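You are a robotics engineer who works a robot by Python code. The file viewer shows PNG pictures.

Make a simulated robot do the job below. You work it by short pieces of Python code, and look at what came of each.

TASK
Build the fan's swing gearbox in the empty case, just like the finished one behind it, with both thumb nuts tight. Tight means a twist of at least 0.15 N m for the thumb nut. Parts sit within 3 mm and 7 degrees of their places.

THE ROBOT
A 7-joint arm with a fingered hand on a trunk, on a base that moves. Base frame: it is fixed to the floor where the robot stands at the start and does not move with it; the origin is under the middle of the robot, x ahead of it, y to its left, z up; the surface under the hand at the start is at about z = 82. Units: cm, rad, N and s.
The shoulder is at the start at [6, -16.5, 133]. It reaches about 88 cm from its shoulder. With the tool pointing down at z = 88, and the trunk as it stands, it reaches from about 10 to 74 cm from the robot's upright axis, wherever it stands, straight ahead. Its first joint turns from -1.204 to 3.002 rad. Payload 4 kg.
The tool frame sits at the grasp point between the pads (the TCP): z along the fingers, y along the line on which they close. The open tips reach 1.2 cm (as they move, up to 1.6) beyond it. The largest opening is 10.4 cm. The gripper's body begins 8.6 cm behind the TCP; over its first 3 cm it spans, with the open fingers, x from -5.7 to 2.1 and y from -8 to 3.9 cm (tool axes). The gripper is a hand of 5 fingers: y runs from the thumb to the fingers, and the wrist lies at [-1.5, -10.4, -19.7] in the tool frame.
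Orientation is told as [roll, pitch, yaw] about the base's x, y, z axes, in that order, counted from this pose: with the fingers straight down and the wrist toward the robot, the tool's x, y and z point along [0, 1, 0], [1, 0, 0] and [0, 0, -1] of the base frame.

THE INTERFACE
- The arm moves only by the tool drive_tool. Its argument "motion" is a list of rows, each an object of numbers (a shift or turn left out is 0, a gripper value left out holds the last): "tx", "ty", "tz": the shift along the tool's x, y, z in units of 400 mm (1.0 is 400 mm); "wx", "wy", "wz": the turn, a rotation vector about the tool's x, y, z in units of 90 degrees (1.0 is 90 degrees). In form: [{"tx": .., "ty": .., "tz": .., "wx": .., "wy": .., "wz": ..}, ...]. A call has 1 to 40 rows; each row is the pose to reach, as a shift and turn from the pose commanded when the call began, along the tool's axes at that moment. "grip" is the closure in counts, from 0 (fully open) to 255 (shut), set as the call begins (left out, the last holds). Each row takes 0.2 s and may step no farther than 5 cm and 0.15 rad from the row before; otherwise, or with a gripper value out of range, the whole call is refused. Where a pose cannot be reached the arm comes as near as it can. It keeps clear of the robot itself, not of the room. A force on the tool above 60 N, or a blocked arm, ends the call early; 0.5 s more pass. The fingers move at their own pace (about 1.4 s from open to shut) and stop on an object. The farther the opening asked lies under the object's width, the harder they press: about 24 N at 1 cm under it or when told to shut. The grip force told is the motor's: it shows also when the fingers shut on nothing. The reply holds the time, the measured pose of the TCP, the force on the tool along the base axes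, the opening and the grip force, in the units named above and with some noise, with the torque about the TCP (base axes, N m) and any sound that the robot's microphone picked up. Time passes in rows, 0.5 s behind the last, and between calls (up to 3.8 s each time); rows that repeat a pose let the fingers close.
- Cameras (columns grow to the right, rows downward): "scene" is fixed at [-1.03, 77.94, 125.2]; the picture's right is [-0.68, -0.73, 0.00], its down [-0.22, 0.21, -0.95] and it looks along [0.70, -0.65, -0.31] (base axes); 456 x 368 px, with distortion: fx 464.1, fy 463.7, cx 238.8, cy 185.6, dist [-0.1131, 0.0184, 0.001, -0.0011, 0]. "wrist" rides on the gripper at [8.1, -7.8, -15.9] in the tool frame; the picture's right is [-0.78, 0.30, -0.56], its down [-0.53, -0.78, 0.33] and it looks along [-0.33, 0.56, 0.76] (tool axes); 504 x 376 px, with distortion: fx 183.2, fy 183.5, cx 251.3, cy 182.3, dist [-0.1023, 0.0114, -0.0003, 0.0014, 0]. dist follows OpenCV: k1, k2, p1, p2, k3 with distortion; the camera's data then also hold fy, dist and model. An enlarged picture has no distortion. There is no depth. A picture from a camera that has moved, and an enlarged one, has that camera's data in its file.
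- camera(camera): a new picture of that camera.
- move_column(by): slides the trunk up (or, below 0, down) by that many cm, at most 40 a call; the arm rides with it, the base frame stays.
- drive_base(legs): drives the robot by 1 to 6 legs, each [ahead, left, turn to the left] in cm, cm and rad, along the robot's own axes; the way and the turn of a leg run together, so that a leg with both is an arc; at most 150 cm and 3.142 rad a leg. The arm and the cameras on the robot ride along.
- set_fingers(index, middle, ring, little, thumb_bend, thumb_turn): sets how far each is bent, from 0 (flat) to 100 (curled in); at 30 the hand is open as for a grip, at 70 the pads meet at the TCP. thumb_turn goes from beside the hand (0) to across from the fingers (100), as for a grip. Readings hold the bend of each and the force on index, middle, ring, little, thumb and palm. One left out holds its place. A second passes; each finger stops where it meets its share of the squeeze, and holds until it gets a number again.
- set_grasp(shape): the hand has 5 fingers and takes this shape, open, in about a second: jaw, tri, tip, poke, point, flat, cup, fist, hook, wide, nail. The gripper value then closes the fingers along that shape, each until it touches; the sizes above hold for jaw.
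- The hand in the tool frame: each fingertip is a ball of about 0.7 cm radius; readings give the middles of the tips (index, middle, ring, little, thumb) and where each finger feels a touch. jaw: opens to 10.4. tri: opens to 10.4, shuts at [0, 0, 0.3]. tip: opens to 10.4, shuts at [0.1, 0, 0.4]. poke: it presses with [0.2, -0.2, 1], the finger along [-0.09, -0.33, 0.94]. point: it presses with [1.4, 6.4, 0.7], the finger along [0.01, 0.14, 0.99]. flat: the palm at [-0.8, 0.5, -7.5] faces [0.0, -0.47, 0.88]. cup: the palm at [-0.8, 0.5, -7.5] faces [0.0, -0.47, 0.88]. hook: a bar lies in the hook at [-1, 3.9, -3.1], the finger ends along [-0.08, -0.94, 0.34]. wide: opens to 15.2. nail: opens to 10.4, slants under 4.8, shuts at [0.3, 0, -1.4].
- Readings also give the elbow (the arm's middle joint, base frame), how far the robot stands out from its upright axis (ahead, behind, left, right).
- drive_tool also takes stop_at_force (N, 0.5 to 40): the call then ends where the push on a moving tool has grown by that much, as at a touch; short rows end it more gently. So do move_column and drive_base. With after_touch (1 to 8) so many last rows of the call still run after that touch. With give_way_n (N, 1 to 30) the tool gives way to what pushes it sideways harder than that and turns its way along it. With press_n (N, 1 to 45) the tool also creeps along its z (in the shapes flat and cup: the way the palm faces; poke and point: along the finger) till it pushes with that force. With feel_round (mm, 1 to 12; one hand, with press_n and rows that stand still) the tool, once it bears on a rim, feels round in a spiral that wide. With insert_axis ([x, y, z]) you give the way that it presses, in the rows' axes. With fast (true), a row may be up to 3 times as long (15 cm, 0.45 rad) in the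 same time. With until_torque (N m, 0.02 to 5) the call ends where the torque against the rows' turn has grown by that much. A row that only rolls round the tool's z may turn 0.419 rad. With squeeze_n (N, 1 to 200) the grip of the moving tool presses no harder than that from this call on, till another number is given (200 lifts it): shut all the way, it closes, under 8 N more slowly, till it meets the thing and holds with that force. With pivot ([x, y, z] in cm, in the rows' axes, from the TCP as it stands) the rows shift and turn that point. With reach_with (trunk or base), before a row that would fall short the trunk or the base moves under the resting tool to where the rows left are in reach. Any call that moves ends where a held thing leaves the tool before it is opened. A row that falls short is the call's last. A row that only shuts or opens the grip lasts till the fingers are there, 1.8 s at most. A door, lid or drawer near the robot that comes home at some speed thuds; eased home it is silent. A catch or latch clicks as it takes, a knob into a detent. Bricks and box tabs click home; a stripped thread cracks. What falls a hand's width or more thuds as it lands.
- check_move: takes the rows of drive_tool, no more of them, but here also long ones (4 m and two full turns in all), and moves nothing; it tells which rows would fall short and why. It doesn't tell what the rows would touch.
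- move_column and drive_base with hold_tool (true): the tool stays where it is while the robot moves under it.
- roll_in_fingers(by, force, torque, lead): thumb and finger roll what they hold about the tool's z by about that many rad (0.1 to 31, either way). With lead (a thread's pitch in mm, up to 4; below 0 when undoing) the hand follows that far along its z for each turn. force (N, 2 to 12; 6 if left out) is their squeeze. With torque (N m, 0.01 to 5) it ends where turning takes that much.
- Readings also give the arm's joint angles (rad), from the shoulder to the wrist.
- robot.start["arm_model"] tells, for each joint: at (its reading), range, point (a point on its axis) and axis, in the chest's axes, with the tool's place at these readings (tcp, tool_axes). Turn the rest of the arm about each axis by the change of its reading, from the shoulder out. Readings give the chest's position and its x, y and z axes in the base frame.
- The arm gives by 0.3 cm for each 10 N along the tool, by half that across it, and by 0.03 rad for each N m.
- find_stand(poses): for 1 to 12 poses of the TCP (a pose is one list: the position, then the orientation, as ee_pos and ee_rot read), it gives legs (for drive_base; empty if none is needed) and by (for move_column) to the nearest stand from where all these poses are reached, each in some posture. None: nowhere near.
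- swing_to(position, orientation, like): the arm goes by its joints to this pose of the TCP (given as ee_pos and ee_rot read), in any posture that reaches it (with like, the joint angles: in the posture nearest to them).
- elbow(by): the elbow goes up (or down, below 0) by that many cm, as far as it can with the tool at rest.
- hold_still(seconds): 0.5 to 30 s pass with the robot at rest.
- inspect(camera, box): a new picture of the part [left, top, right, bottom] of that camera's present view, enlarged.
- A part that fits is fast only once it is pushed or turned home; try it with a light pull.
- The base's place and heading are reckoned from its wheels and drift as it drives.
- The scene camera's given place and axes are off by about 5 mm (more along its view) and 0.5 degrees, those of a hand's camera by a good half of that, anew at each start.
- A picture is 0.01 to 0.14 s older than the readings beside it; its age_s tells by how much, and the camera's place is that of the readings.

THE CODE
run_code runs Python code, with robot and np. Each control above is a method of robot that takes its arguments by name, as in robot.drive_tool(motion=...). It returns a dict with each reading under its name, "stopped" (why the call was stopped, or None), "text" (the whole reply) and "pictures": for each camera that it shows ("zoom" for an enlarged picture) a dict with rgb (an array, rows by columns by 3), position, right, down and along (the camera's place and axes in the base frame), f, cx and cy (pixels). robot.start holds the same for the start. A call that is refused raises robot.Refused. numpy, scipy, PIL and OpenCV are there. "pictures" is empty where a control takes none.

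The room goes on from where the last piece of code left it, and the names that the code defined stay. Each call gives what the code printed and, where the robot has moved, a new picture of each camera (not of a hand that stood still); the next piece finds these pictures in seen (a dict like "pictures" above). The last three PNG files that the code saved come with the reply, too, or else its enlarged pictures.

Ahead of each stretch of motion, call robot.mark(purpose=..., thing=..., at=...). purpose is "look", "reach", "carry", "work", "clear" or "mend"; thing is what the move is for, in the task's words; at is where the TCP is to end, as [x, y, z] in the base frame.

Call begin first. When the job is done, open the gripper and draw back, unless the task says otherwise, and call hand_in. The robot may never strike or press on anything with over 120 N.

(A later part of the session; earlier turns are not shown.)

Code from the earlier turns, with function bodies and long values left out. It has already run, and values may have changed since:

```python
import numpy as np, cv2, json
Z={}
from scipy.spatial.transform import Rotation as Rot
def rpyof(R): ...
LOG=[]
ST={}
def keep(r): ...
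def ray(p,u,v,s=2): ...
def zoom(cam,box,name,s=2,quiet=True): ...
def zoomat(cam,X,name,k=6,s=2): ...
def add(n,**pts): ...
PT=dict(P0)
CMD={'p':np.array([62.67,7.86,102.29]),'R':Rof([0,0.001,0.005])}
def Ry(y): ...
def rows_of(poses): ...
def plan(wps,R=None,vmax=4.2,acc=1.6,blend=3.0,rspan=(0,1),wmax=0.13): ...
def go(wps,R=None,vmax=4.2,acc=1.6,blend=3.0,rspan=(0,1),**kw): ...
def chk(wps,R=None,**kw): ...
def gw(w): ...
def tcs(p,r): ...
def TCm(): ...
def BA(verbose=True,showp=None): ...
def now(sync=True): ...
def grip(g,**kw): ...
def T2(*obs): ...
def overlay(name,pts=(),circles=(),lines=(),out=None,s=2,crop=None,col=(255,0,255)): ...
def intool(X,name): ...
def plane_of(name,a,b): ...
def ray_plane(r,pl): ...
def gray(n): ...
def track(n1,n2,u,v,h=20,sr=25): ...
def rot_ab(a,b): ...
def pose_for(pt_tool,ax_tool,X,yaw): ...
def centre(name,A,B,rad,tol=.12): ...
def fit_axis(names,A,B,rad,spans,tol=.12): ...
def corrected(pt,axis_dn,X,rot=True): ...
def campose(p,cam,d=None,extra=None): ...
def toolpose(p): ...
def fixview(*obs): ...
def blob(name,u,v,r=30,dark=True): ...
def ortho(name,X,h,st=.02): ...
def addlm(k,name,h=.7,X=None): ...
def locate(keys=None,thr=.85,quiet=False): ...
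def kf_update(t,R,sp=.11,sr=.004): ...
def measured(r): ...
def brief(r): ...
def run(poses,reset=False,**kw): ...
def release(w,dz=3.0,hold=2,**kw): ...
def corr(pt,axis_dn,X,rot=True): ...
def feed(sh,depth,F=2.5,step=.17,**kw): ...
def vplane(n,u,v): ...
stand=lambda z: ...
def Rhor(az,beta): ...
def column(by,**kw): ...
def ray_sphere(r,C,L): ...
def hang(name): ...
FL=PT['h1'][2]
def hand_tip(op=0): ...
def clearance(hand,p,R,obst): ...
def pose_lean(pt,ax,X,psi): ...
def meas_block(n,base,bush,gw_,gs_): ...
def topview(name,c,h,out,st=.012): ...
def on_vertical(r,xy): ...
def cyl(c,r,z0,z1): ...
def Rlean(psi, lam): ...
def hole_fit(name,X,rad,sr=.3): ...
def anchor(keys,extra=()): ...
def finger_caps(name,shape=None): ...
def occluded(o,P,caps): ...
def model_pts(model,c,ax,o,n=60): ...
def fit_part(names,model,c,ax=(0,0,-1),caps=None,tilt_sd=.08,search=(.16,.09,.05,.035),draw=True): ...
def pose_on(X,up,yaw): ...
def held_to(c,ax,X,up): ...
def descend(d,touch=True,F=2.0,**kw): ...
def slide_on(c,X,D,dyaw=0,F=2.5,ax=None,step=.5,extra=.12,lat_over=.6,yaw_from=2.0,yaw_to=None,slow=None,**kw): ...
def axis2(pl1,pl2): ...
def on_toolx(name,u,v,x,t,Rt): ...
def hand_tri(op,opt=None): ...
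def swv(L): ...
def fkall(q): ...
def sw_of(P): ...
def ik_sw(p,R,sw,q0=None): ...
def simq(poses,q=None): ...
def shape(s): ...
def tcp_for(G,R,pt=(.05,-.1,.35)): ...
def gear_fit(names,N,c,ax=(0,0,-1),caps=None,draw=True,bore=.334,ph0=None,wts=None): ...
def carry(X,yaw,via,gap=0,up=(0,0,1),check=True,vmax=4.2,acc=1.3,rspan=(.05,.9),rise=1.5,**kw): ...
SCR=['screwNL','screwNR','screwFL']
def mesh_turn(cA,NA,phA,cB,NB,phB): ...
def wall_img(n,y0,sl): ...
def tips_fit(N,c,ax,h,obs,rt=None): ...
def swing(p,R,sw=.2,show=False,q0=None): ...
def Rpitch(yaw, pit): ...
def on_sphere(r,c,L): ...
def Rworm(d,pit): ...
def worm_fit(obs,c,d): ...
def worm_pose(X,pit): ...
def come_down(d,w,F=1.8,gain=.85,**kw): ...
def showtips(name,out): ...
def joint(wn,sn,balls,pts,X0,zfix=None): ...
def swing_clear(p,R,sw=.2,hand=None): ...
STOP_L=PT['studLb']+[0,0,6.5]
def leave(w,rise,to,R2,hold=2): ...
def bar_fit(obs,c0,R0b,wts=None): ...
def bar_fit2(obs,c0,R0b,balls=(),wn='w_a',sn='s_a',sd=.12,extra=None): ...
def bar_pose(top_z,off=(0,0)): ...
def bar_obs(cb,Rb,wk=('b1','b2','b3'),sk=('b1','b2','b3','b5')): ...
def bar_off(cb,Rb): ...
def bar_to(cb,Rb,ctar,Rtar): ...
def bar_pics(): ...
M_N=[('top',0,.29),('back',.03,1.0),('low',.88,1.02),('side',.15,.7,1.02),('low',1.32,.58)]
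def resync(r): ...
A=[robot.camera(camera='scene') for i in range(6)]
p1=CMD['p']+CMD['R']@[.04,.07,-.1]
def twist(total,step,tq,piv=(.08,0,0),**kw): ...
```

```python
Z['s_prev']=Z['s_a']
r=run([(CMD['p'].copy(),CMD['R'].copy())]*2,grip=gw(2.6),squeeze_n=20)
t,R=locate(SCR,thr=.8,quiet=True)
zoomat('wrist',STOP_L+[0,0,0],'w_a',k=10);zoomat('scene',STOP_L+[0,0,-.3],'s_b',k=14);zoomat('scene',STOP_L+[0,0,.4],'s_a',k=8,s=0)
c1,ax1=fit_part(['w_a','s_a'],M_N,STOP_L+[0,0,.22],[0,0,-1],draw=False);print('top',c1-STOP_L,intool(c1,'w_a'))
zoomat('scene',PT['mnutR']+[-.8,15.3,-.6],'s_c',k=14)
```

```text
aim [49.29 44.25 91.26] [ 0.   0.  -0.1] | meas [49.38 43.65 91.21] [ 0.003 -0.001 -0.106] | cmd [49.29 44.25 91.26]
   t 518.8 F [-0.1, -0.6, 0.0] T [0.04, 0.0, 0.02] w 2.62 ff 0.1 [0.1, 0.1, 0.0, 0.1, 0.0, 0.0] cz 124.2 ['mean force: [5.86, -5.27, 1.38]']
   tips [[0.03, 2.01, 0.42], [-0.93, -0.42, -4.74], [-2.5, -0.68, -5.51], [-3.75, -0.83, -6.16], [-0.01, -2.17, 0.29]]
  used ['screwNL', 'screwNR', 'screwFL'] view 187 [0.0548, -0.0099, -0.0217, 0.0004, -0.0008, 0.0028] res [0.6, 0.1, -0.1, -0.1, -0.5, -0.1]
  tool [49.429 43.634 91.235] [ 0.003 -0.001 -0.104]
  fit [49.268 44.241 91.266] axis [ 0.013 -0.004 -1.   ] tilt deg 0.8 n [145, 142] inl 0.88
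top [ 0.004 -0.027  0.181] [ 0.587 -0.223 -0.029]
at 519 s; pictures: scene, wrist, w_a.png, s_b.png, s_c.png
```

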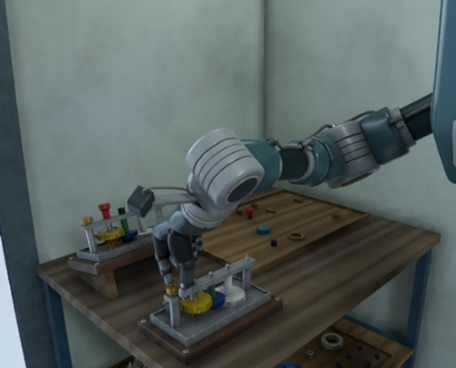

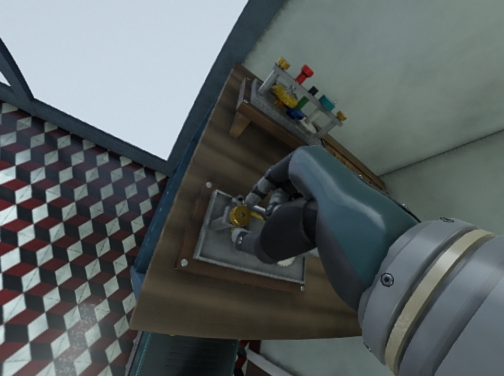

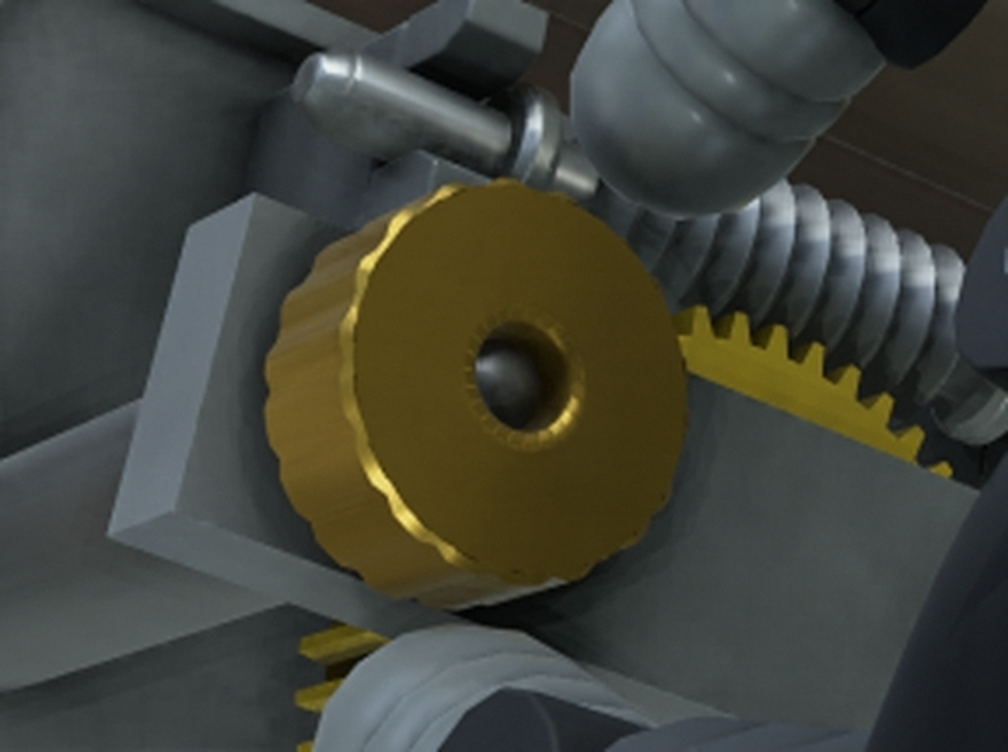

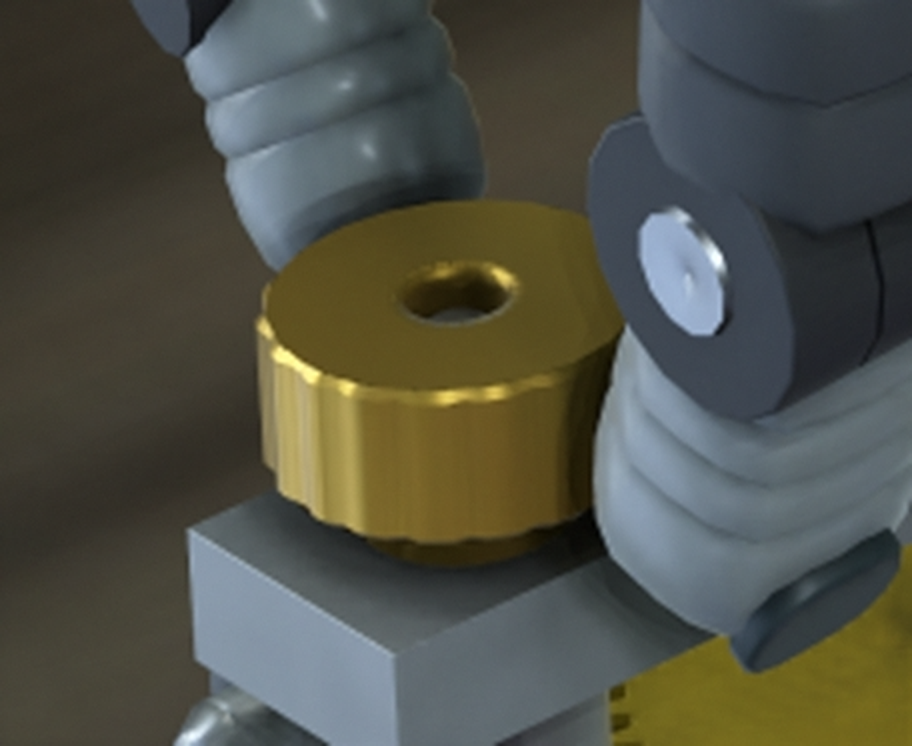

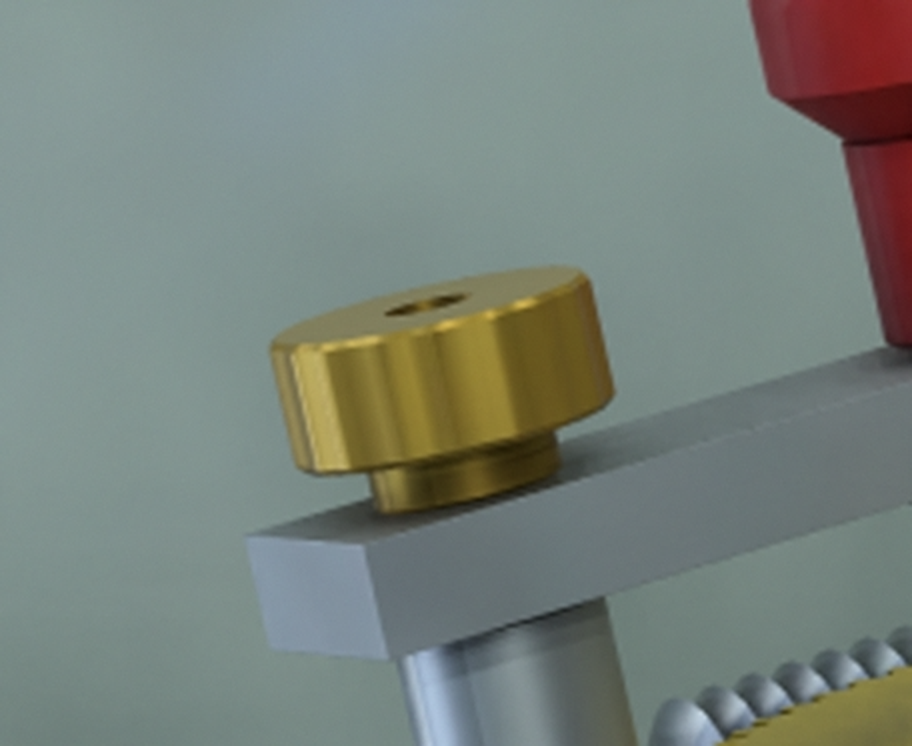

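```python
NL=STOP_L+[0,-.01,.19]
R1=Ry(.5);d=tcp_for(NL,R1,(.03,-.05,-.05))-t;print(d)
r=run(plan([CMD['p']+d],R1,vmax=.4,acc=.3),stop_at_force=3)
t,R=locate(SCR,thr=.8,quiet=True)
zoomat('wrist',STOP_L+[0,0,0],'w_a',k=6);zoomat('scene',STOP_L+[0,0,-.3],'s_b0',k=14)
print(intool(NL,'w_a'),[l for l in ST['text'].split('\n') if 'allow' in l])
```

```text
[-0.107  0.622 -0.01 ]
aim [49.19 44.87 91.25] [0.  0.  0.5] | meas [49.36 44.72 91.36] [ 0.001 -0.     0.497] | cmd [49.19 44.87 91.25]
   t 520.6 F [0.1, 0.2, 0.7] T [-0.02, 0.01, -0.01] w 2.62 ff 0.0 [0.0, 0.0, 0.0, 0.1, 0.1, 0.0] cz 124.28 []
   tips [[0.03, 2.01, 0.42], [-0.93, -0.42, -4.74], [-2.5, -0.68, -5.51], [-3.75, -0.83, -6.16], [-0.01, -2.17, 0.29]]
  used ['screwNL', 'screwNR', 'screwFL'] view 188 [-0.0845, -0.0579, -0.0437, 0.0002, 0.0018, 0.0012] res [-0.1, 0.9, -0.3, -0.2, 0.2, -0.5]
  tool [49.292 44.695 91.351] [0.002 0.001 0.497]
[-0.37  -0.233  0.075] ["joints allow a turn about the tool's z of: [0.698, -2.269]"]
at 521 s; pictures: scene, wrist, w_a.png, s_b0.png
```

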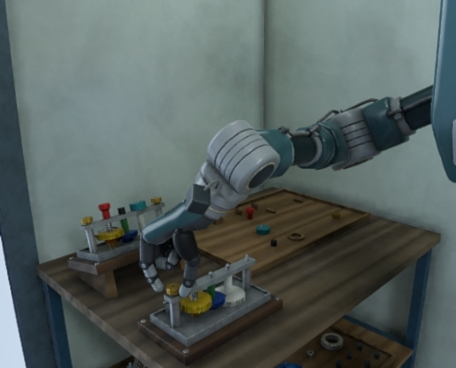

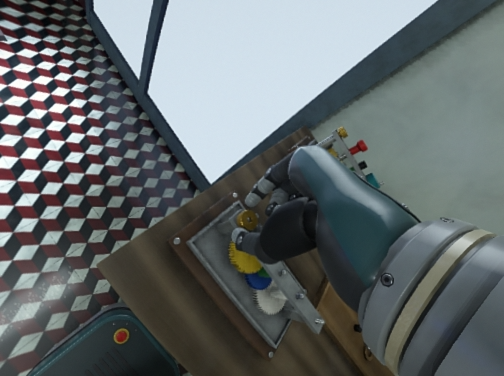

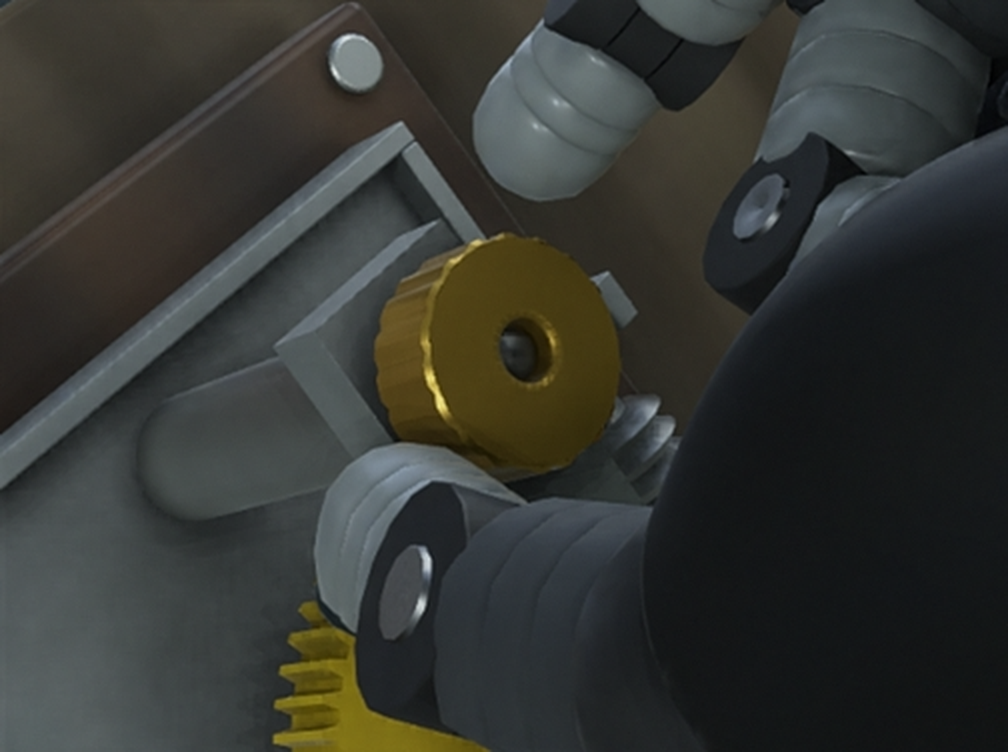

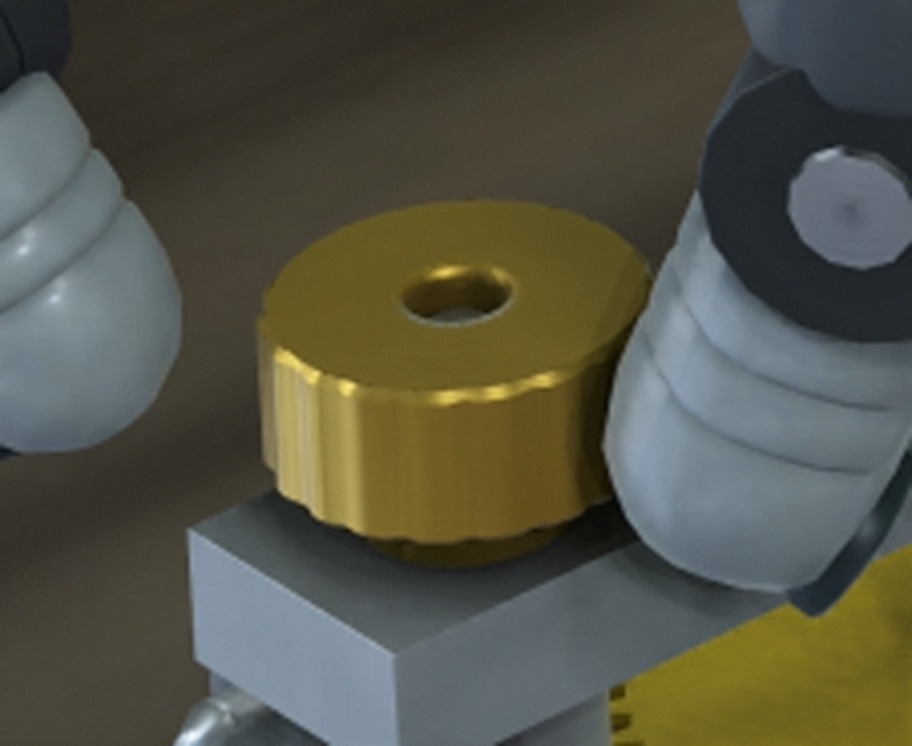

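```python
R1=Ry(.6);d=tcp_for(NL,R1,(.03,-.05,-.05))-t;print(d)
r=run(plan([CMD['p']+d*[1,1.1,1]],R1,vmax=.3,acc=.3),stop_at_force=3)
t,R=locate(SCR,thr=.8,quiet=True);P=R.T@(NL-t);print(P)
if np.abs(P[:2]-[.03,-.05]).max()<.15:
    r=keep(robot.roll_in_fingers(by=5,force=10,lead=.8,torque=.2));print(r['text'][:140],'...',r['text'][-300:]);resync(r)
    zoomat('scene',STOP_L+[0,0,-.3],'s_b',k=14)
```

```text
[ 0.029 -0.433 -0.126]
aim [49.22 44.4  91.12] [0.  0.  0.6] | meas [49.28 44.34 91.13] [0.002 0.    0.599] | cmd [49.22 44.4  91.12]
   t 522.3 F [0.3, 0.3, -0.2] T [-0.02, -0.05, 0.01] w 2.62 ff 0.0 [0.1, 0.0, 0.0, 0.1, 0.0, 0.0] cz 124.28 []
   tips [[0.03, 2.01, 0.42], [-0.93, -0.42, -4.74], [-2.5, -0.68, -5.51], [-3.75, -0.83, -6.16], [-0.01, -2.17, 0.29]]
  used ['screwNL', 'screwNR', 'screwFL'] view 189 [-0.0305, 0.0273, 0.0411, -0.001, 0.0012, 0.0] res [0.3, -0.2, 0.2, 0.3, -0.5, -0.2]
  tool [49.254 44.408 91.191] [0.003 0.001 0.599]
[-0.129 -0.077 -0.084]
at 522 s; pictures: scene, wrist, 2096_zoom.png, 2098_zoom.png, 2100_zoom.png
```

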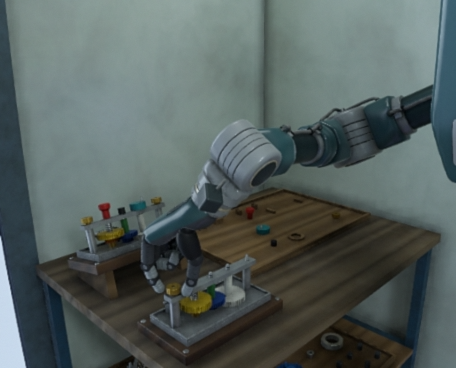

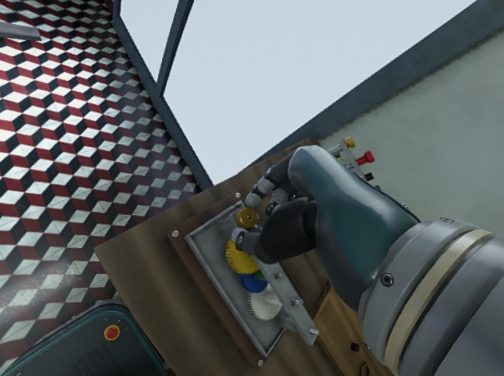

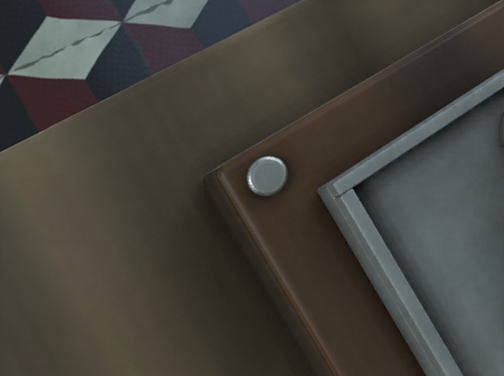

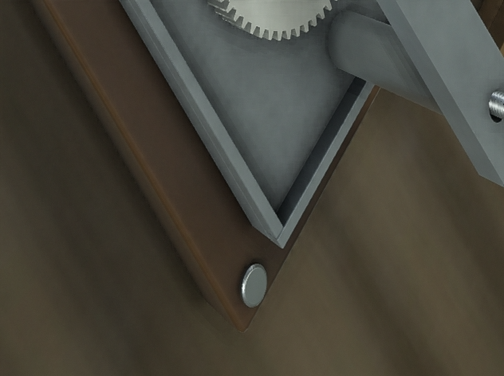

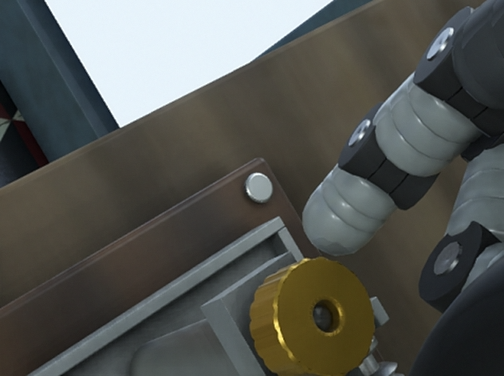

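```python
r=run([(CMD['p']+CMD['R']@[-.13,-.02,-.03],CMD['R'])],stop_at_force=3)
t,R=locate(SCR,thr=.8,quiet=True);P=R.T@(NL-t);print(P)
if np.abs(P[:2]-[.03,-.05]).max()<.15:
    r=keep(robot.roll_in_fingers(by=5,force=10,lead=.8,torque=.2));print(r['text'][:140],'...',r['text'][-300:]);resync(r)
zoomat('scene',STOP_L+[0,0,-.3],'s_b',k=14)
```

```text
aim [49.27 44.28 91.15] [0.  0.  0.6] | meas [49.3  44.24 91.18] [0.002 0.001 0.598] | cmd [49.27 44.28 91.15]
   t 523.0 F [0.0, 0.2, 0.1] T [0.0, -0.02, 0.02] w 2.62 ff 0.1 [0.0, 0.0, 0.0, 0.0, 0.0, 0.0] cz 124.28 []
   tips [[0.03, 2.01, 0.42], [-0.93, -0.42, -4.74], [-2.5, -0.68, -5.51], [-3.75, -0.83, -6.16], [-0.01, -2.17, 0.29]]
  used ['screwNL', 'screwNR', 'screwFL'] view 190 [0.0477, -0.0179, -0.052, -0.0006, 0.0001, 0.0018] res [0.4, 0.1, 0.1, -0.1, -0.6, 0.0]
  tool [49.259 44.25  91.193] [0.002 0.001 0.6  ]
[ 0.005  0.009 -0.082]
t: 545.9
ee_pos: [49.3, 44.39, 91.17]
ee_rot: [0.001, 0.001, 0.598]
force: [-0.1, 0.4, 0.9]
mean force: [0.42, -0.08, 0.0]
torque: [0.03, 0. ... 
elbow: [46.2, 5.73, 108.28]
trunk travel left (down, up): [-73.7, 17.3]
robot x, y, heading: [11.16, 15.65, 0.01]
stands out: [44.0, 24.0, 32.4, 24.0]
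chest position: [11.14, 15.63, 124.28]
chest axes: [[1.0, 0.006, -0.0023], [-0.006, 1.0, 0.0], [0.0023, 0.0, 1.0]]
fingers rolled: 5.009
strokes: 10
at 546 s; pictures: scene, wrist, s_b.png
```

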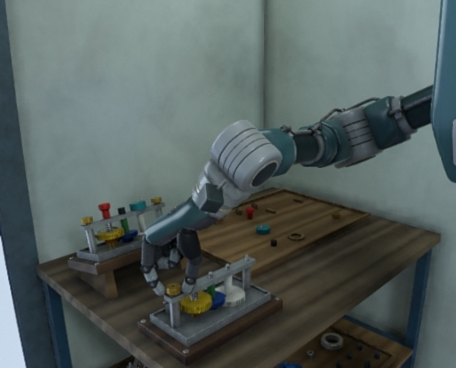

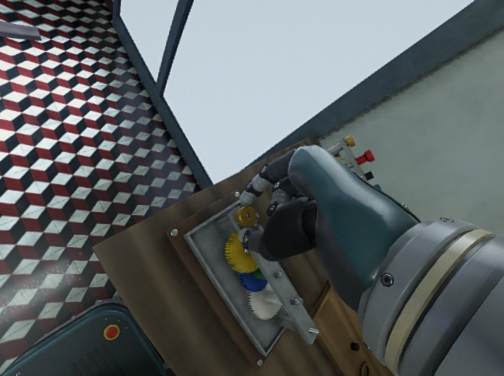

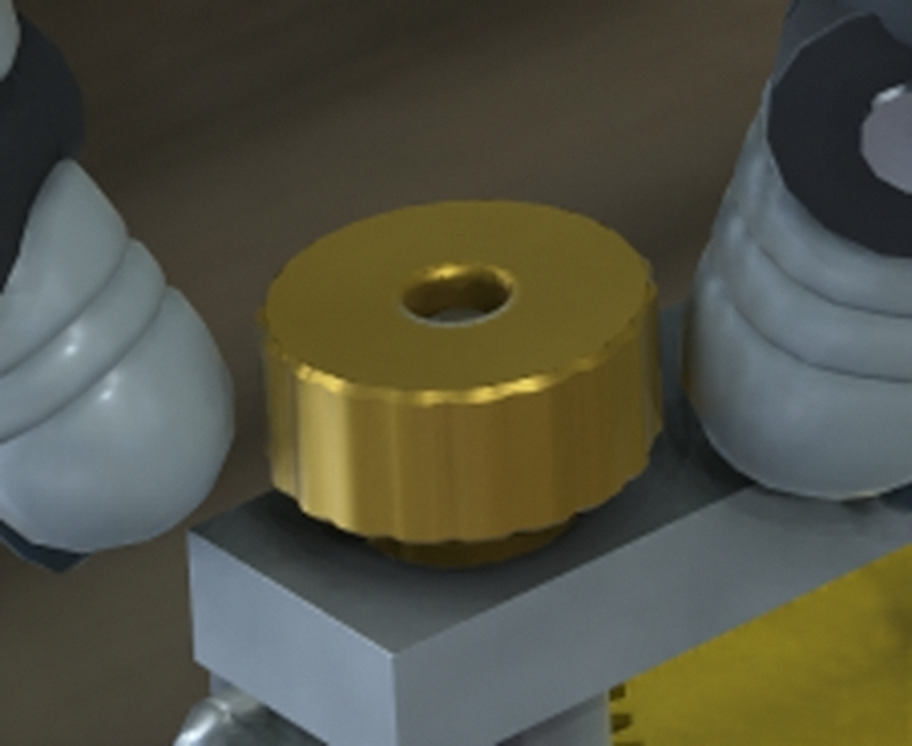

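```python
def reg(a,b,box):
    A=np.asarray(Z[a]['rgb']).astype(np.float32).mean(2);B=np.asarray(Z[b]['rgb']).astype(np.float32).mean(2)
    l,t_,r_,b_=[v//2 for v in box];f=lambda I:cv2.GaussianBlur(I,(0,0),1)-cv2.GaussianBlur(I,(0,0),6)
    c=cv2.matchTemplate(f(B)[t_-8:b_+8,l-8:r_+8],f(A)[t_:b_,l:r_],cv2.TM_CCOEFF_NORMED);y,x=np.unravel_index(c.argmax(),c.shape)
    sub=lambda l,m,r:.5*(l-r)/(l-2*m+r);return np.round(2*np.array([x-8+sub(*c[y,x-1:x+2]),y-8+sub(*c[y-1:y+2,x])]),2),round(float(c.max()),2)
print('hole',reg('s_b0','s_b',(380,240,540,345)),'back rim',reg('s_b0','s_b',(320,180,600,250)),'bridge',reg('s_b0','s_b',(170,560,440,700)))
print(r['text'])
for l in LOG[-9:]: print(l['t'],l['joint angles'],l['torque'],[x for x in l['text'].split('\n') if 'sound' in x or 'heard' in x])
print([ (j['range']) for j in robot.start['arm_model']['joints']] if 'joints' in robot.start['arm_model'] else robot.start['arm_model'])
```

```text
hole (array([ 0.7 , -0.04]), 0.98) back rim (array([0.14, 0.14]), 0.89) bridge (array([-0.03,  1.05]), 0.98)
t: 545.9
ee_pos: [49.3, 44.39, 91.17]
ee_rot: [0.001, 0.001, 0.598]
force: [-0.1, 0.4, 0.9]
mean force: [0.42, -0.08, 0.0]
torque: [0.03, 0.0, 0.02]
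gripper_width: 2.25
finger_force: 0.1
shape: tip
bend: [62.0, 96.0, 97.0, 98.0, 65.0, 100.0]
finger forces: [0.1, 0.0, 0.1, 0.1, 0.0, 0.0]
fingertips: [[0.71, 1.76, 0.36], [-0.8, -0.27, -5.11], [-2.47, -0.72, -5.79], [-3.64, -0.7, -6.5], [-0.68, -1.76, 0.28]]
joint angles: [1.066, -0.124, -1.567, 1.682, 0.482, -1.436, 1.19]
elbow: [46.2, 5.73, 108.28]
trunk travel left (down, up): [-73.7, 17.3]
robot x, y, heading: [11.16, 15.65, 0.01]
stands out: [44.0, 24.0, 32.4, 24.0]
chest position: [11.14, 15.63, 124.28]
chest axes: [[1.0, 0.006, -0.0023], [-0.006, 1.0, 0.0], [0.0023, 0.0, 1.0]]
fingers rolled: 5.009
strokes: 10
479.3 [1.059, -0.099, -1.545, 1.696, 0.506, -1.388, 1.073] [-0.03, 0.03, 0.0] []
509.9 [1.058, -0.099, -1.546, 1.695, 0.504, -1.386, 1.073] [-0.01, -0.03, -0.02] []
511.0 [1.056, -0.098, -1.545, 1.696, 0.503, -1.382, 1.075] [-0.02, -0.01, -0.07] []
515.8 [0.976, -0.321, -1.534, 1.503, 0.337, -1.887, 1.698] [-0.02, -0.01, 0.03] []
518.8 [0.974, -0.312, -1.531, 1.515, 0.33, -1.892, 1.709] [0.04, 0.0, 0.02] []
520.6 [1.059, -0.164, -1.566, 1.658, 0.45, -1.508, 1.278] [-0.02, 0.01, -0.01] []
522.3 [1.068, -0.129, -1.567, 1.679, 0.482, -1.438, 1.19] [-0.02, -0.05, 0.01] []
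523.0 [1.066, -0.124, -1.567, 1.684, 0.482, -1.438, 1.19] [0.0, -0.02, 0.02] []
545.9 [1.066, -0.124, -1.567, 1.682, 0.482, -1.436, 1.19] [0.03, 0.0, 0.02] []
{'at': [0.52273, 0.04049, -0.26005, 2.12686, 0.00733, -1.99648, 0.26599], 'range': [[-1.15192, 2.96706], [-0.40143, 2.56563], [-2.56563, 2.56563], [0.03491, 2.51327], [-2.86234, 2.86234], [-2.00713, 2.00713], [-3.00197, 3.00197]], 'point': [[5.7, -9.31, 0.02], [5.7, -16.31, 0.03], [10.81, -16.74, -8.79], [24.41, -17.21, -28.42], [30.76, -14.55, -20.58], [40.56, -9.3, -1.87], [43.89, -9.31, -6.26]], 'axis': [[0.0, -1.0, 0.0014], [-0.8653, -0.0007, -0.5012], [0.5008, -0.0417, -0.8646], [0.203, -0.9653, 0.1641], [0.4504, 0.2409, 0.8597], [0.2093, -0.9646, 0.1606], [0.6045, -0.0015, -0.7966]], 'slides': [False, False, False, False, False, False, False], 'tcp': [51.07, -7.84, -21.57], 'tool_axes': [[0.0001, 1.0, -0.0018], [1.0, 0.0, 0.0034], [0.0034, -0.0018, -1.0]]}
at 546 s; pictures: none, as the robot has not moved
```

```python
t,R=locate(SCR,thr=.8,quiet=True);P=R.T@(NL-t);print(P)
R1=Ry(.85);d=tcp_for(NL,R1,(.02,-.03,-.05))-t
r=run(plan([CMD['p']+d],R1,vmax=.3,acc=.3),grip=gw(2.6),stop_at_force=3)
t,R=locate(SCR,thr=.8,quiet=True);P=R.T@(NL-t);print(P)
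zoomat('wrist',STOP_L+[0,0,0],'w_a',k=6);zoomat('scene',STOP_L+[0,0,-.3],'s_b0',k=14)
```

```text
used ['screwNL', 'screwNR', 'screwFL'] view 191 [-0.0722, -0.1007, -0.0371, -0.0006, 0.001, -0.0001] res [-0.2, 0.8, -0.3, -0.2, 0.5, -0.4]
  tool [49.308 44.261 91.092] [0.001 0.004 0.598]
[ 0.022 -0.039 -0.183]
aim [49.34 44.39 91.29] [0.   0.   0.85] | meas [49.23 44.3  91.28] [ 0.002 -0.004  0.851] | cmd [49.34 44.39 91.29]
   t 546.8 F [0.5, -0.2, -0.5] T [-0.01, 0.03, -0.02] w 2.64 ff 0.1 [0.1, 0.0, 0.0, 0.1, 0.0, 0.0] cz 124.15 []
   tips [[0.06, 1.95, 0.45], [-0.91, -0.37, -4.74], [-2.52, -0.71, -5.45], [-3.53, -0.85, -6.2], [-0.05, -2.07, 0.28]]
  used ['screwNL'] view 192 [-0.0289, -0.0838, -0.0169, -0.0022, 0.0008, -0.0004] res [-0.0, 0.3]
  tool [49.178 44.219 91.303] [ 0.    -0.001  0.85 ]
[-0.038  0.086  0.029]
at 547 s; pictures: scene, wrist, w_a.png, s_b0.png
```

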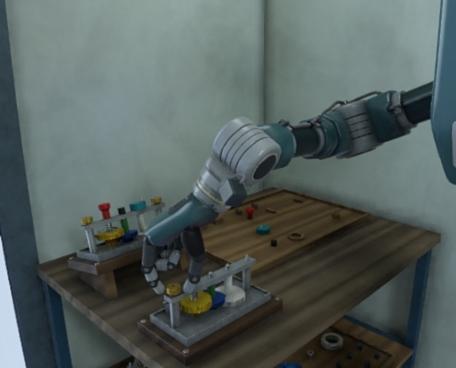

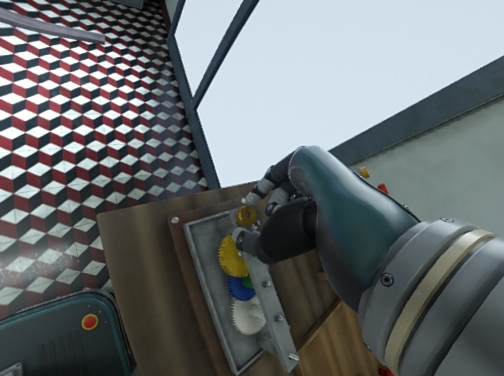

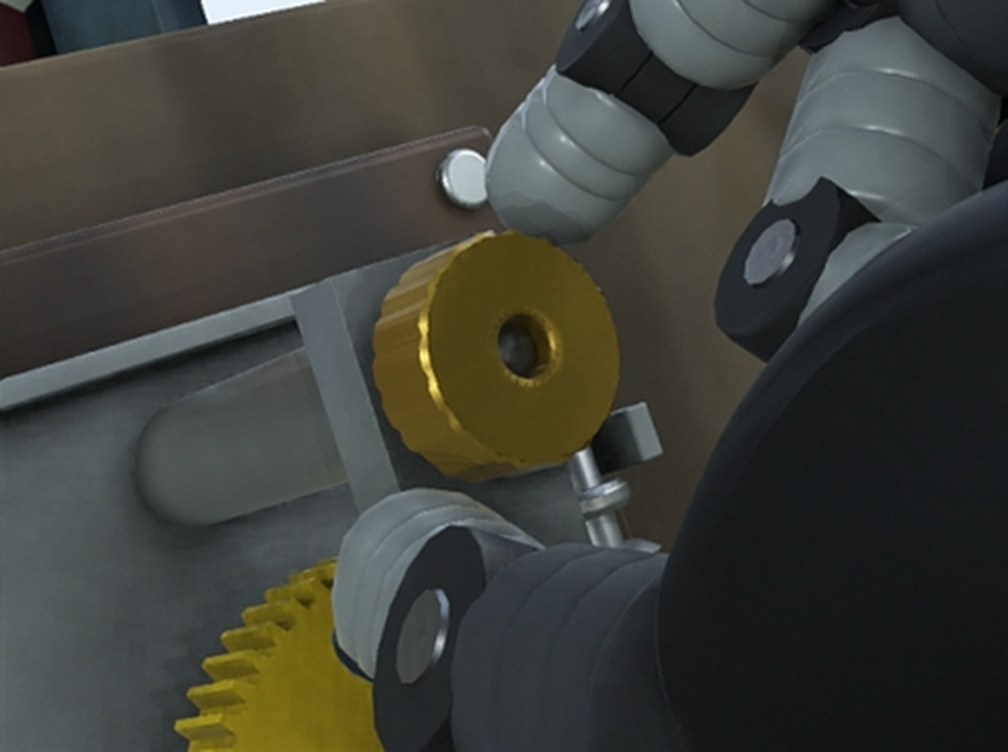

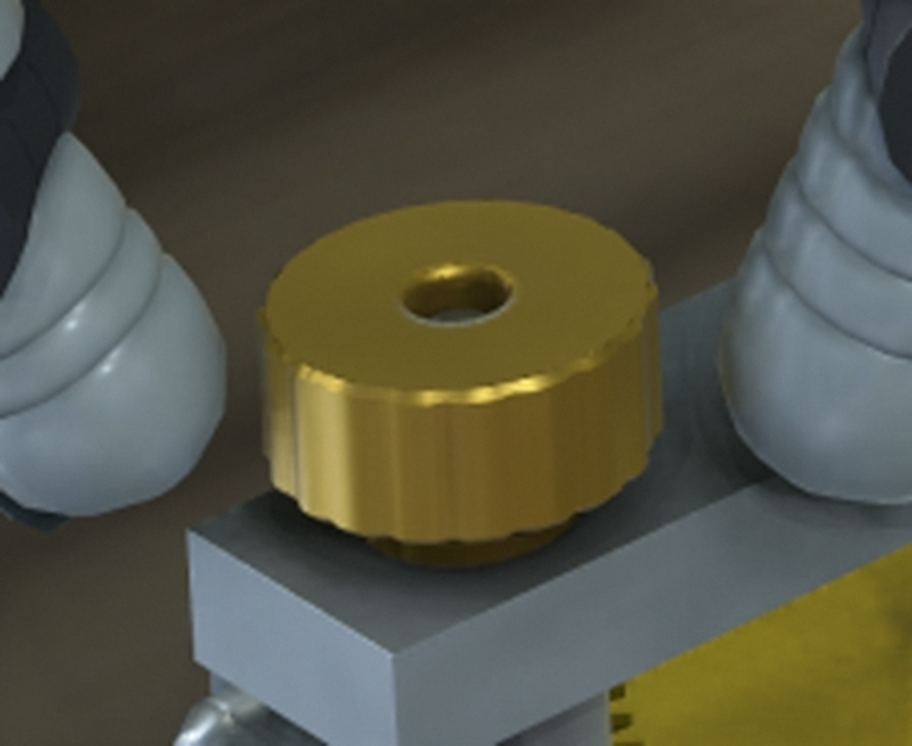

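```python
r=run([(CMD['p']+CMD['R']@[-.03,.09,.09],CMD['R'])]*3,grip=255,squeeze_n=200)
r=twist(.3,.03,.12,piv=(0,0,0))
zoomat('wrist',STOP_L+[0,0,0],'w_a',k=6);zoomat('scene',STOP_L+[0,0,-.3],'s_b',k=14)
```

```text
aim [49.42 44.44 91.2 ] [0.   0.   0.85] | meas [49.34 44.38 91.09] [ 0.003 -0.002  0.849] | cmd [49.42 44.44 91.2 ]
   t 547.8 F [-1.1, -1.4, -0.3] T [-0.02, 0.03, -0.05] w 1.66 ff 17.0 [13.2, 0.0, 0.0, 0.1, 13.6, 0.0] cz 124.15 ['mean force: [0.03, -0.09, 0.5]', 'touch: [[0.09, 1.0, 0.4], -, -, -, [-0.07, -1.24, 0.6]]']
   tips [[0.07, 1.31, 0.39], [-0.94, -0.36, -4.97], [-2.46, -0.75, -5.78], [-3.57, -0.77, -6.37], [0.03, -1.58, 0.29]]
meas [49.36 44.32 91.16] [ 0.003 -0.001  0.552]
   t 550.3 F [-2.5, 0.0, -1.3] T [-0.01, -0.04, 0.03] w 1.54 ff 24.0 [21.1, 0.0, 0.0, 0.0, 22.9, 0.0] cz 124.21 ['touch: [[0.13, 1.04, 0.37], -, -, -, [-0.07, -1.17, 0.34]]']
   tips [[0.18, 1.27, 0.38], [-0.91, -0.22, -5.93], [-2.49, -0.35, -6.57], [-3.65, -0.43, -7.17], [-0.25, -1.44, 0.31]]
at 550 s; pictures: scene, wrist, w_a.png, s_b.png
```

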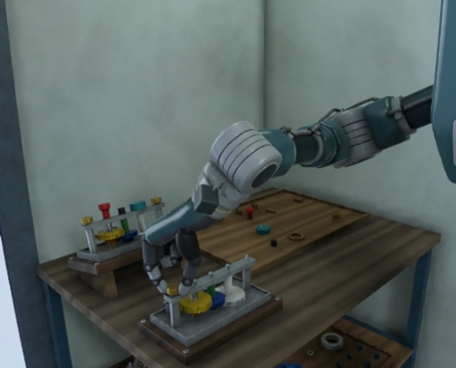

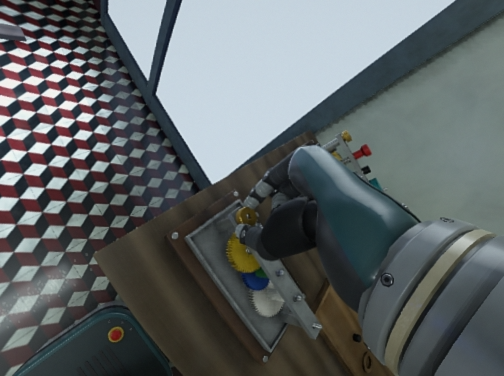

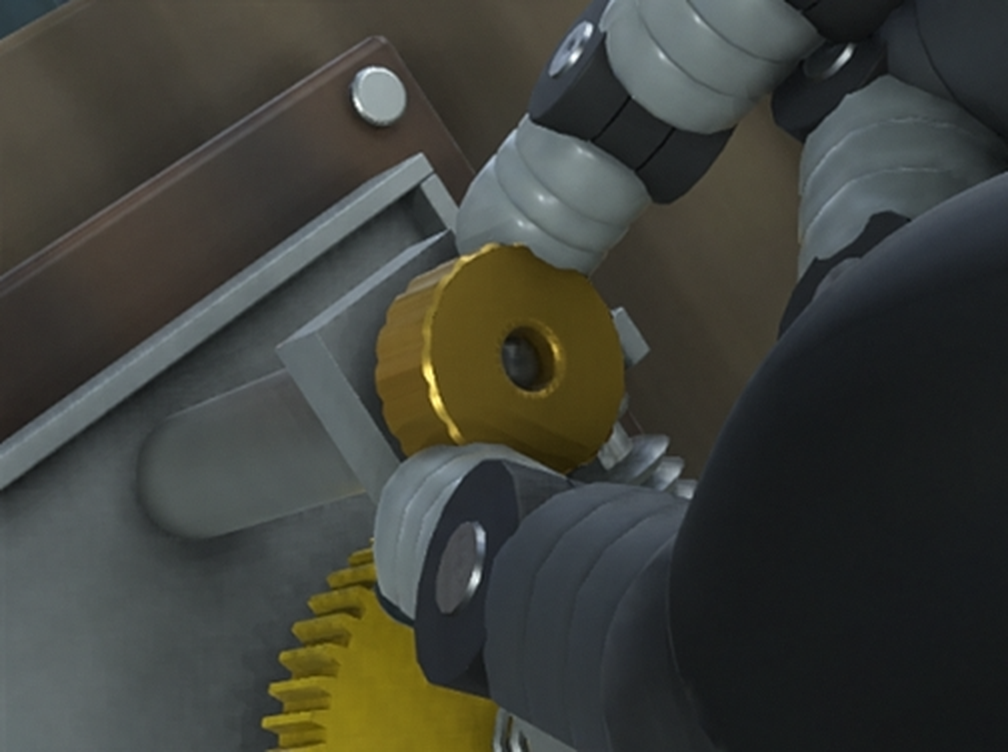

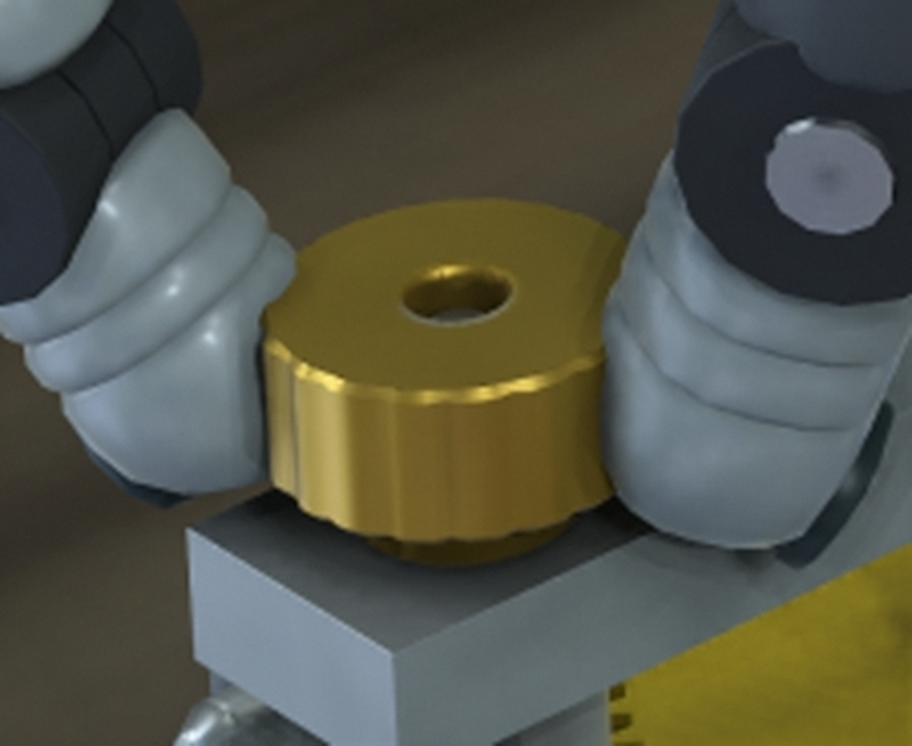

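```python
def sample(n=3):
    for i in range(n):
        r=keep(robot.hold_still(seconds=.5));T=np.array(r['fingertips']);print(r['t'],'T',r['torque'],'F',r.get('mean force'),r['finger forces'],T[[0,1,4]].tolist(),[x for x in r['text'].split('\n') if x.startswith('touch') or 'mean t' in x])
sample(3)
print(reg('s_b0','s_b',(285,400,520,545)))
```

```text
550.8 T [0.0, -0.01, 0.09] F [-2.47, 1.12, -0.27] [21.6, 0.1, 0.0, 0.0, 23.1, 0.0] [[0.16, 1.44, 0.33], [-0.91, -0.22, -5.93], [-0.25, -1.44, 0.31]] ['touch: [[-0.05, 0.95, 0.3], -, -, -, [-0.05, -0.93, 0.33]]']
551.3 T [0.01, -0.02, 0.12] F [-1.71, 0.83, 0.01] [21.8, 0.1, 0.0, 0.0, 23.3, 0.0] [[0.16, 1.44, 0.33], [-0.91, -0.22, -5.93], [-0.25, -1.44, 0.31]] ['touch: [[0.03, 0.99, 0.31], -, -, -, [-0.07, -0.98, 0.28]]']
551.8 T [0.02, 0.03, 0.13] F [-2.25, 0.37, -0.43] [21.8, 0.0, 0.0, 0.1, 23.3, 0.0] [[0.16, 1.44, 0.33], [-0.91, -0.22, -5.93], [-0.25, -1.44, 0.31]] ['touch: [[-0.03, 1.02, 0.32], -, -, -, [-0.06, -0.99, 0.25]]']
(array([-0.84, -1.05]), 0.98)
at 552 s; pictures: scene, wrist
```

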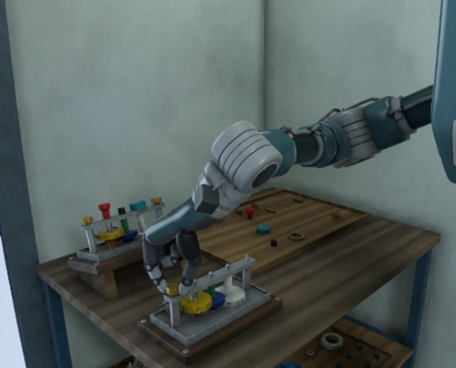

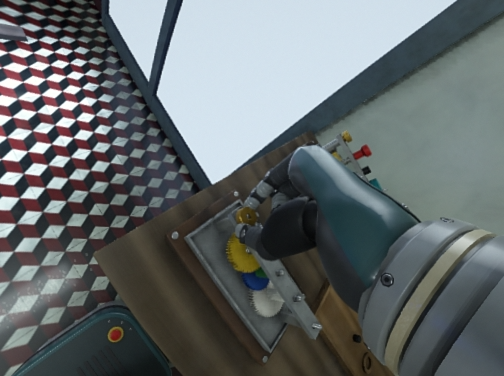

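```python
r=twist(.3,.03,.11,piv=(0,0,0))
sample(2)
zoomat('wrist',STOP_L+[0,0,0],'w_a',k=6);zoomat('scene',STOP_L+[0,0,-.3],'s_b',k=14);print(reg('s_b0','s_b',(285,400,520,545)))
```

```text
meas [49.33 44.28 91.12] [ 0.009 -0.003  0.26 ]
   t 556.2 F [0.8, -0.5, -2.2] T [-0.02, -0.03, 0.22] w 1.54 ff 24.1 [24.0, 0.0, 0.1, 0.1, 24.1, 0.0] cz 124.17 ['touch: [[0.06, 1.03, 0.27], -, -, -, [0.0, -1.07, 0.29]]']
   tips [[0.01, 1.39, 0.36], [-0.91, -0.22, -5.93], [-2.49, -0.35, -6.57], [-3.65, -0.43, -7.17], [-0.11, -1.55, 0.23]]
556.7 T [0.01, -0.06, 0.23] F [1.21, -0.92, -1.9] [24.1, 0.0, 0.0, 0.0, 23.7, 0.0] [[0.01, 1.39, 0.36], [-0.91, -0.22, -5.93], [-0.11, -1.55, 0.23]] ['touch: [[0.02, 0.94, 0.27], -, -, -, [0.01, -1.12, 0.19]]']
557.2 T [-0.01, -0.07, 0.21] F [1.02, -0.76, -1.86] [24.1, 0.1, 0.0, 0.0, 23.8, 0.0] [[0.01, 1.39, 0.36], [-0.91, -0.22, -5.93], [-0.11, -1.55, 0.23]] ['touch: [[0.01, 0.98, 0.32], -, -, -, [0.08, -1.01, 0.19]]']
(array([8.36, 1.28]), 0.74)
at 557 s; pictures: scene, wrist, w_a.png, s_b.png
```

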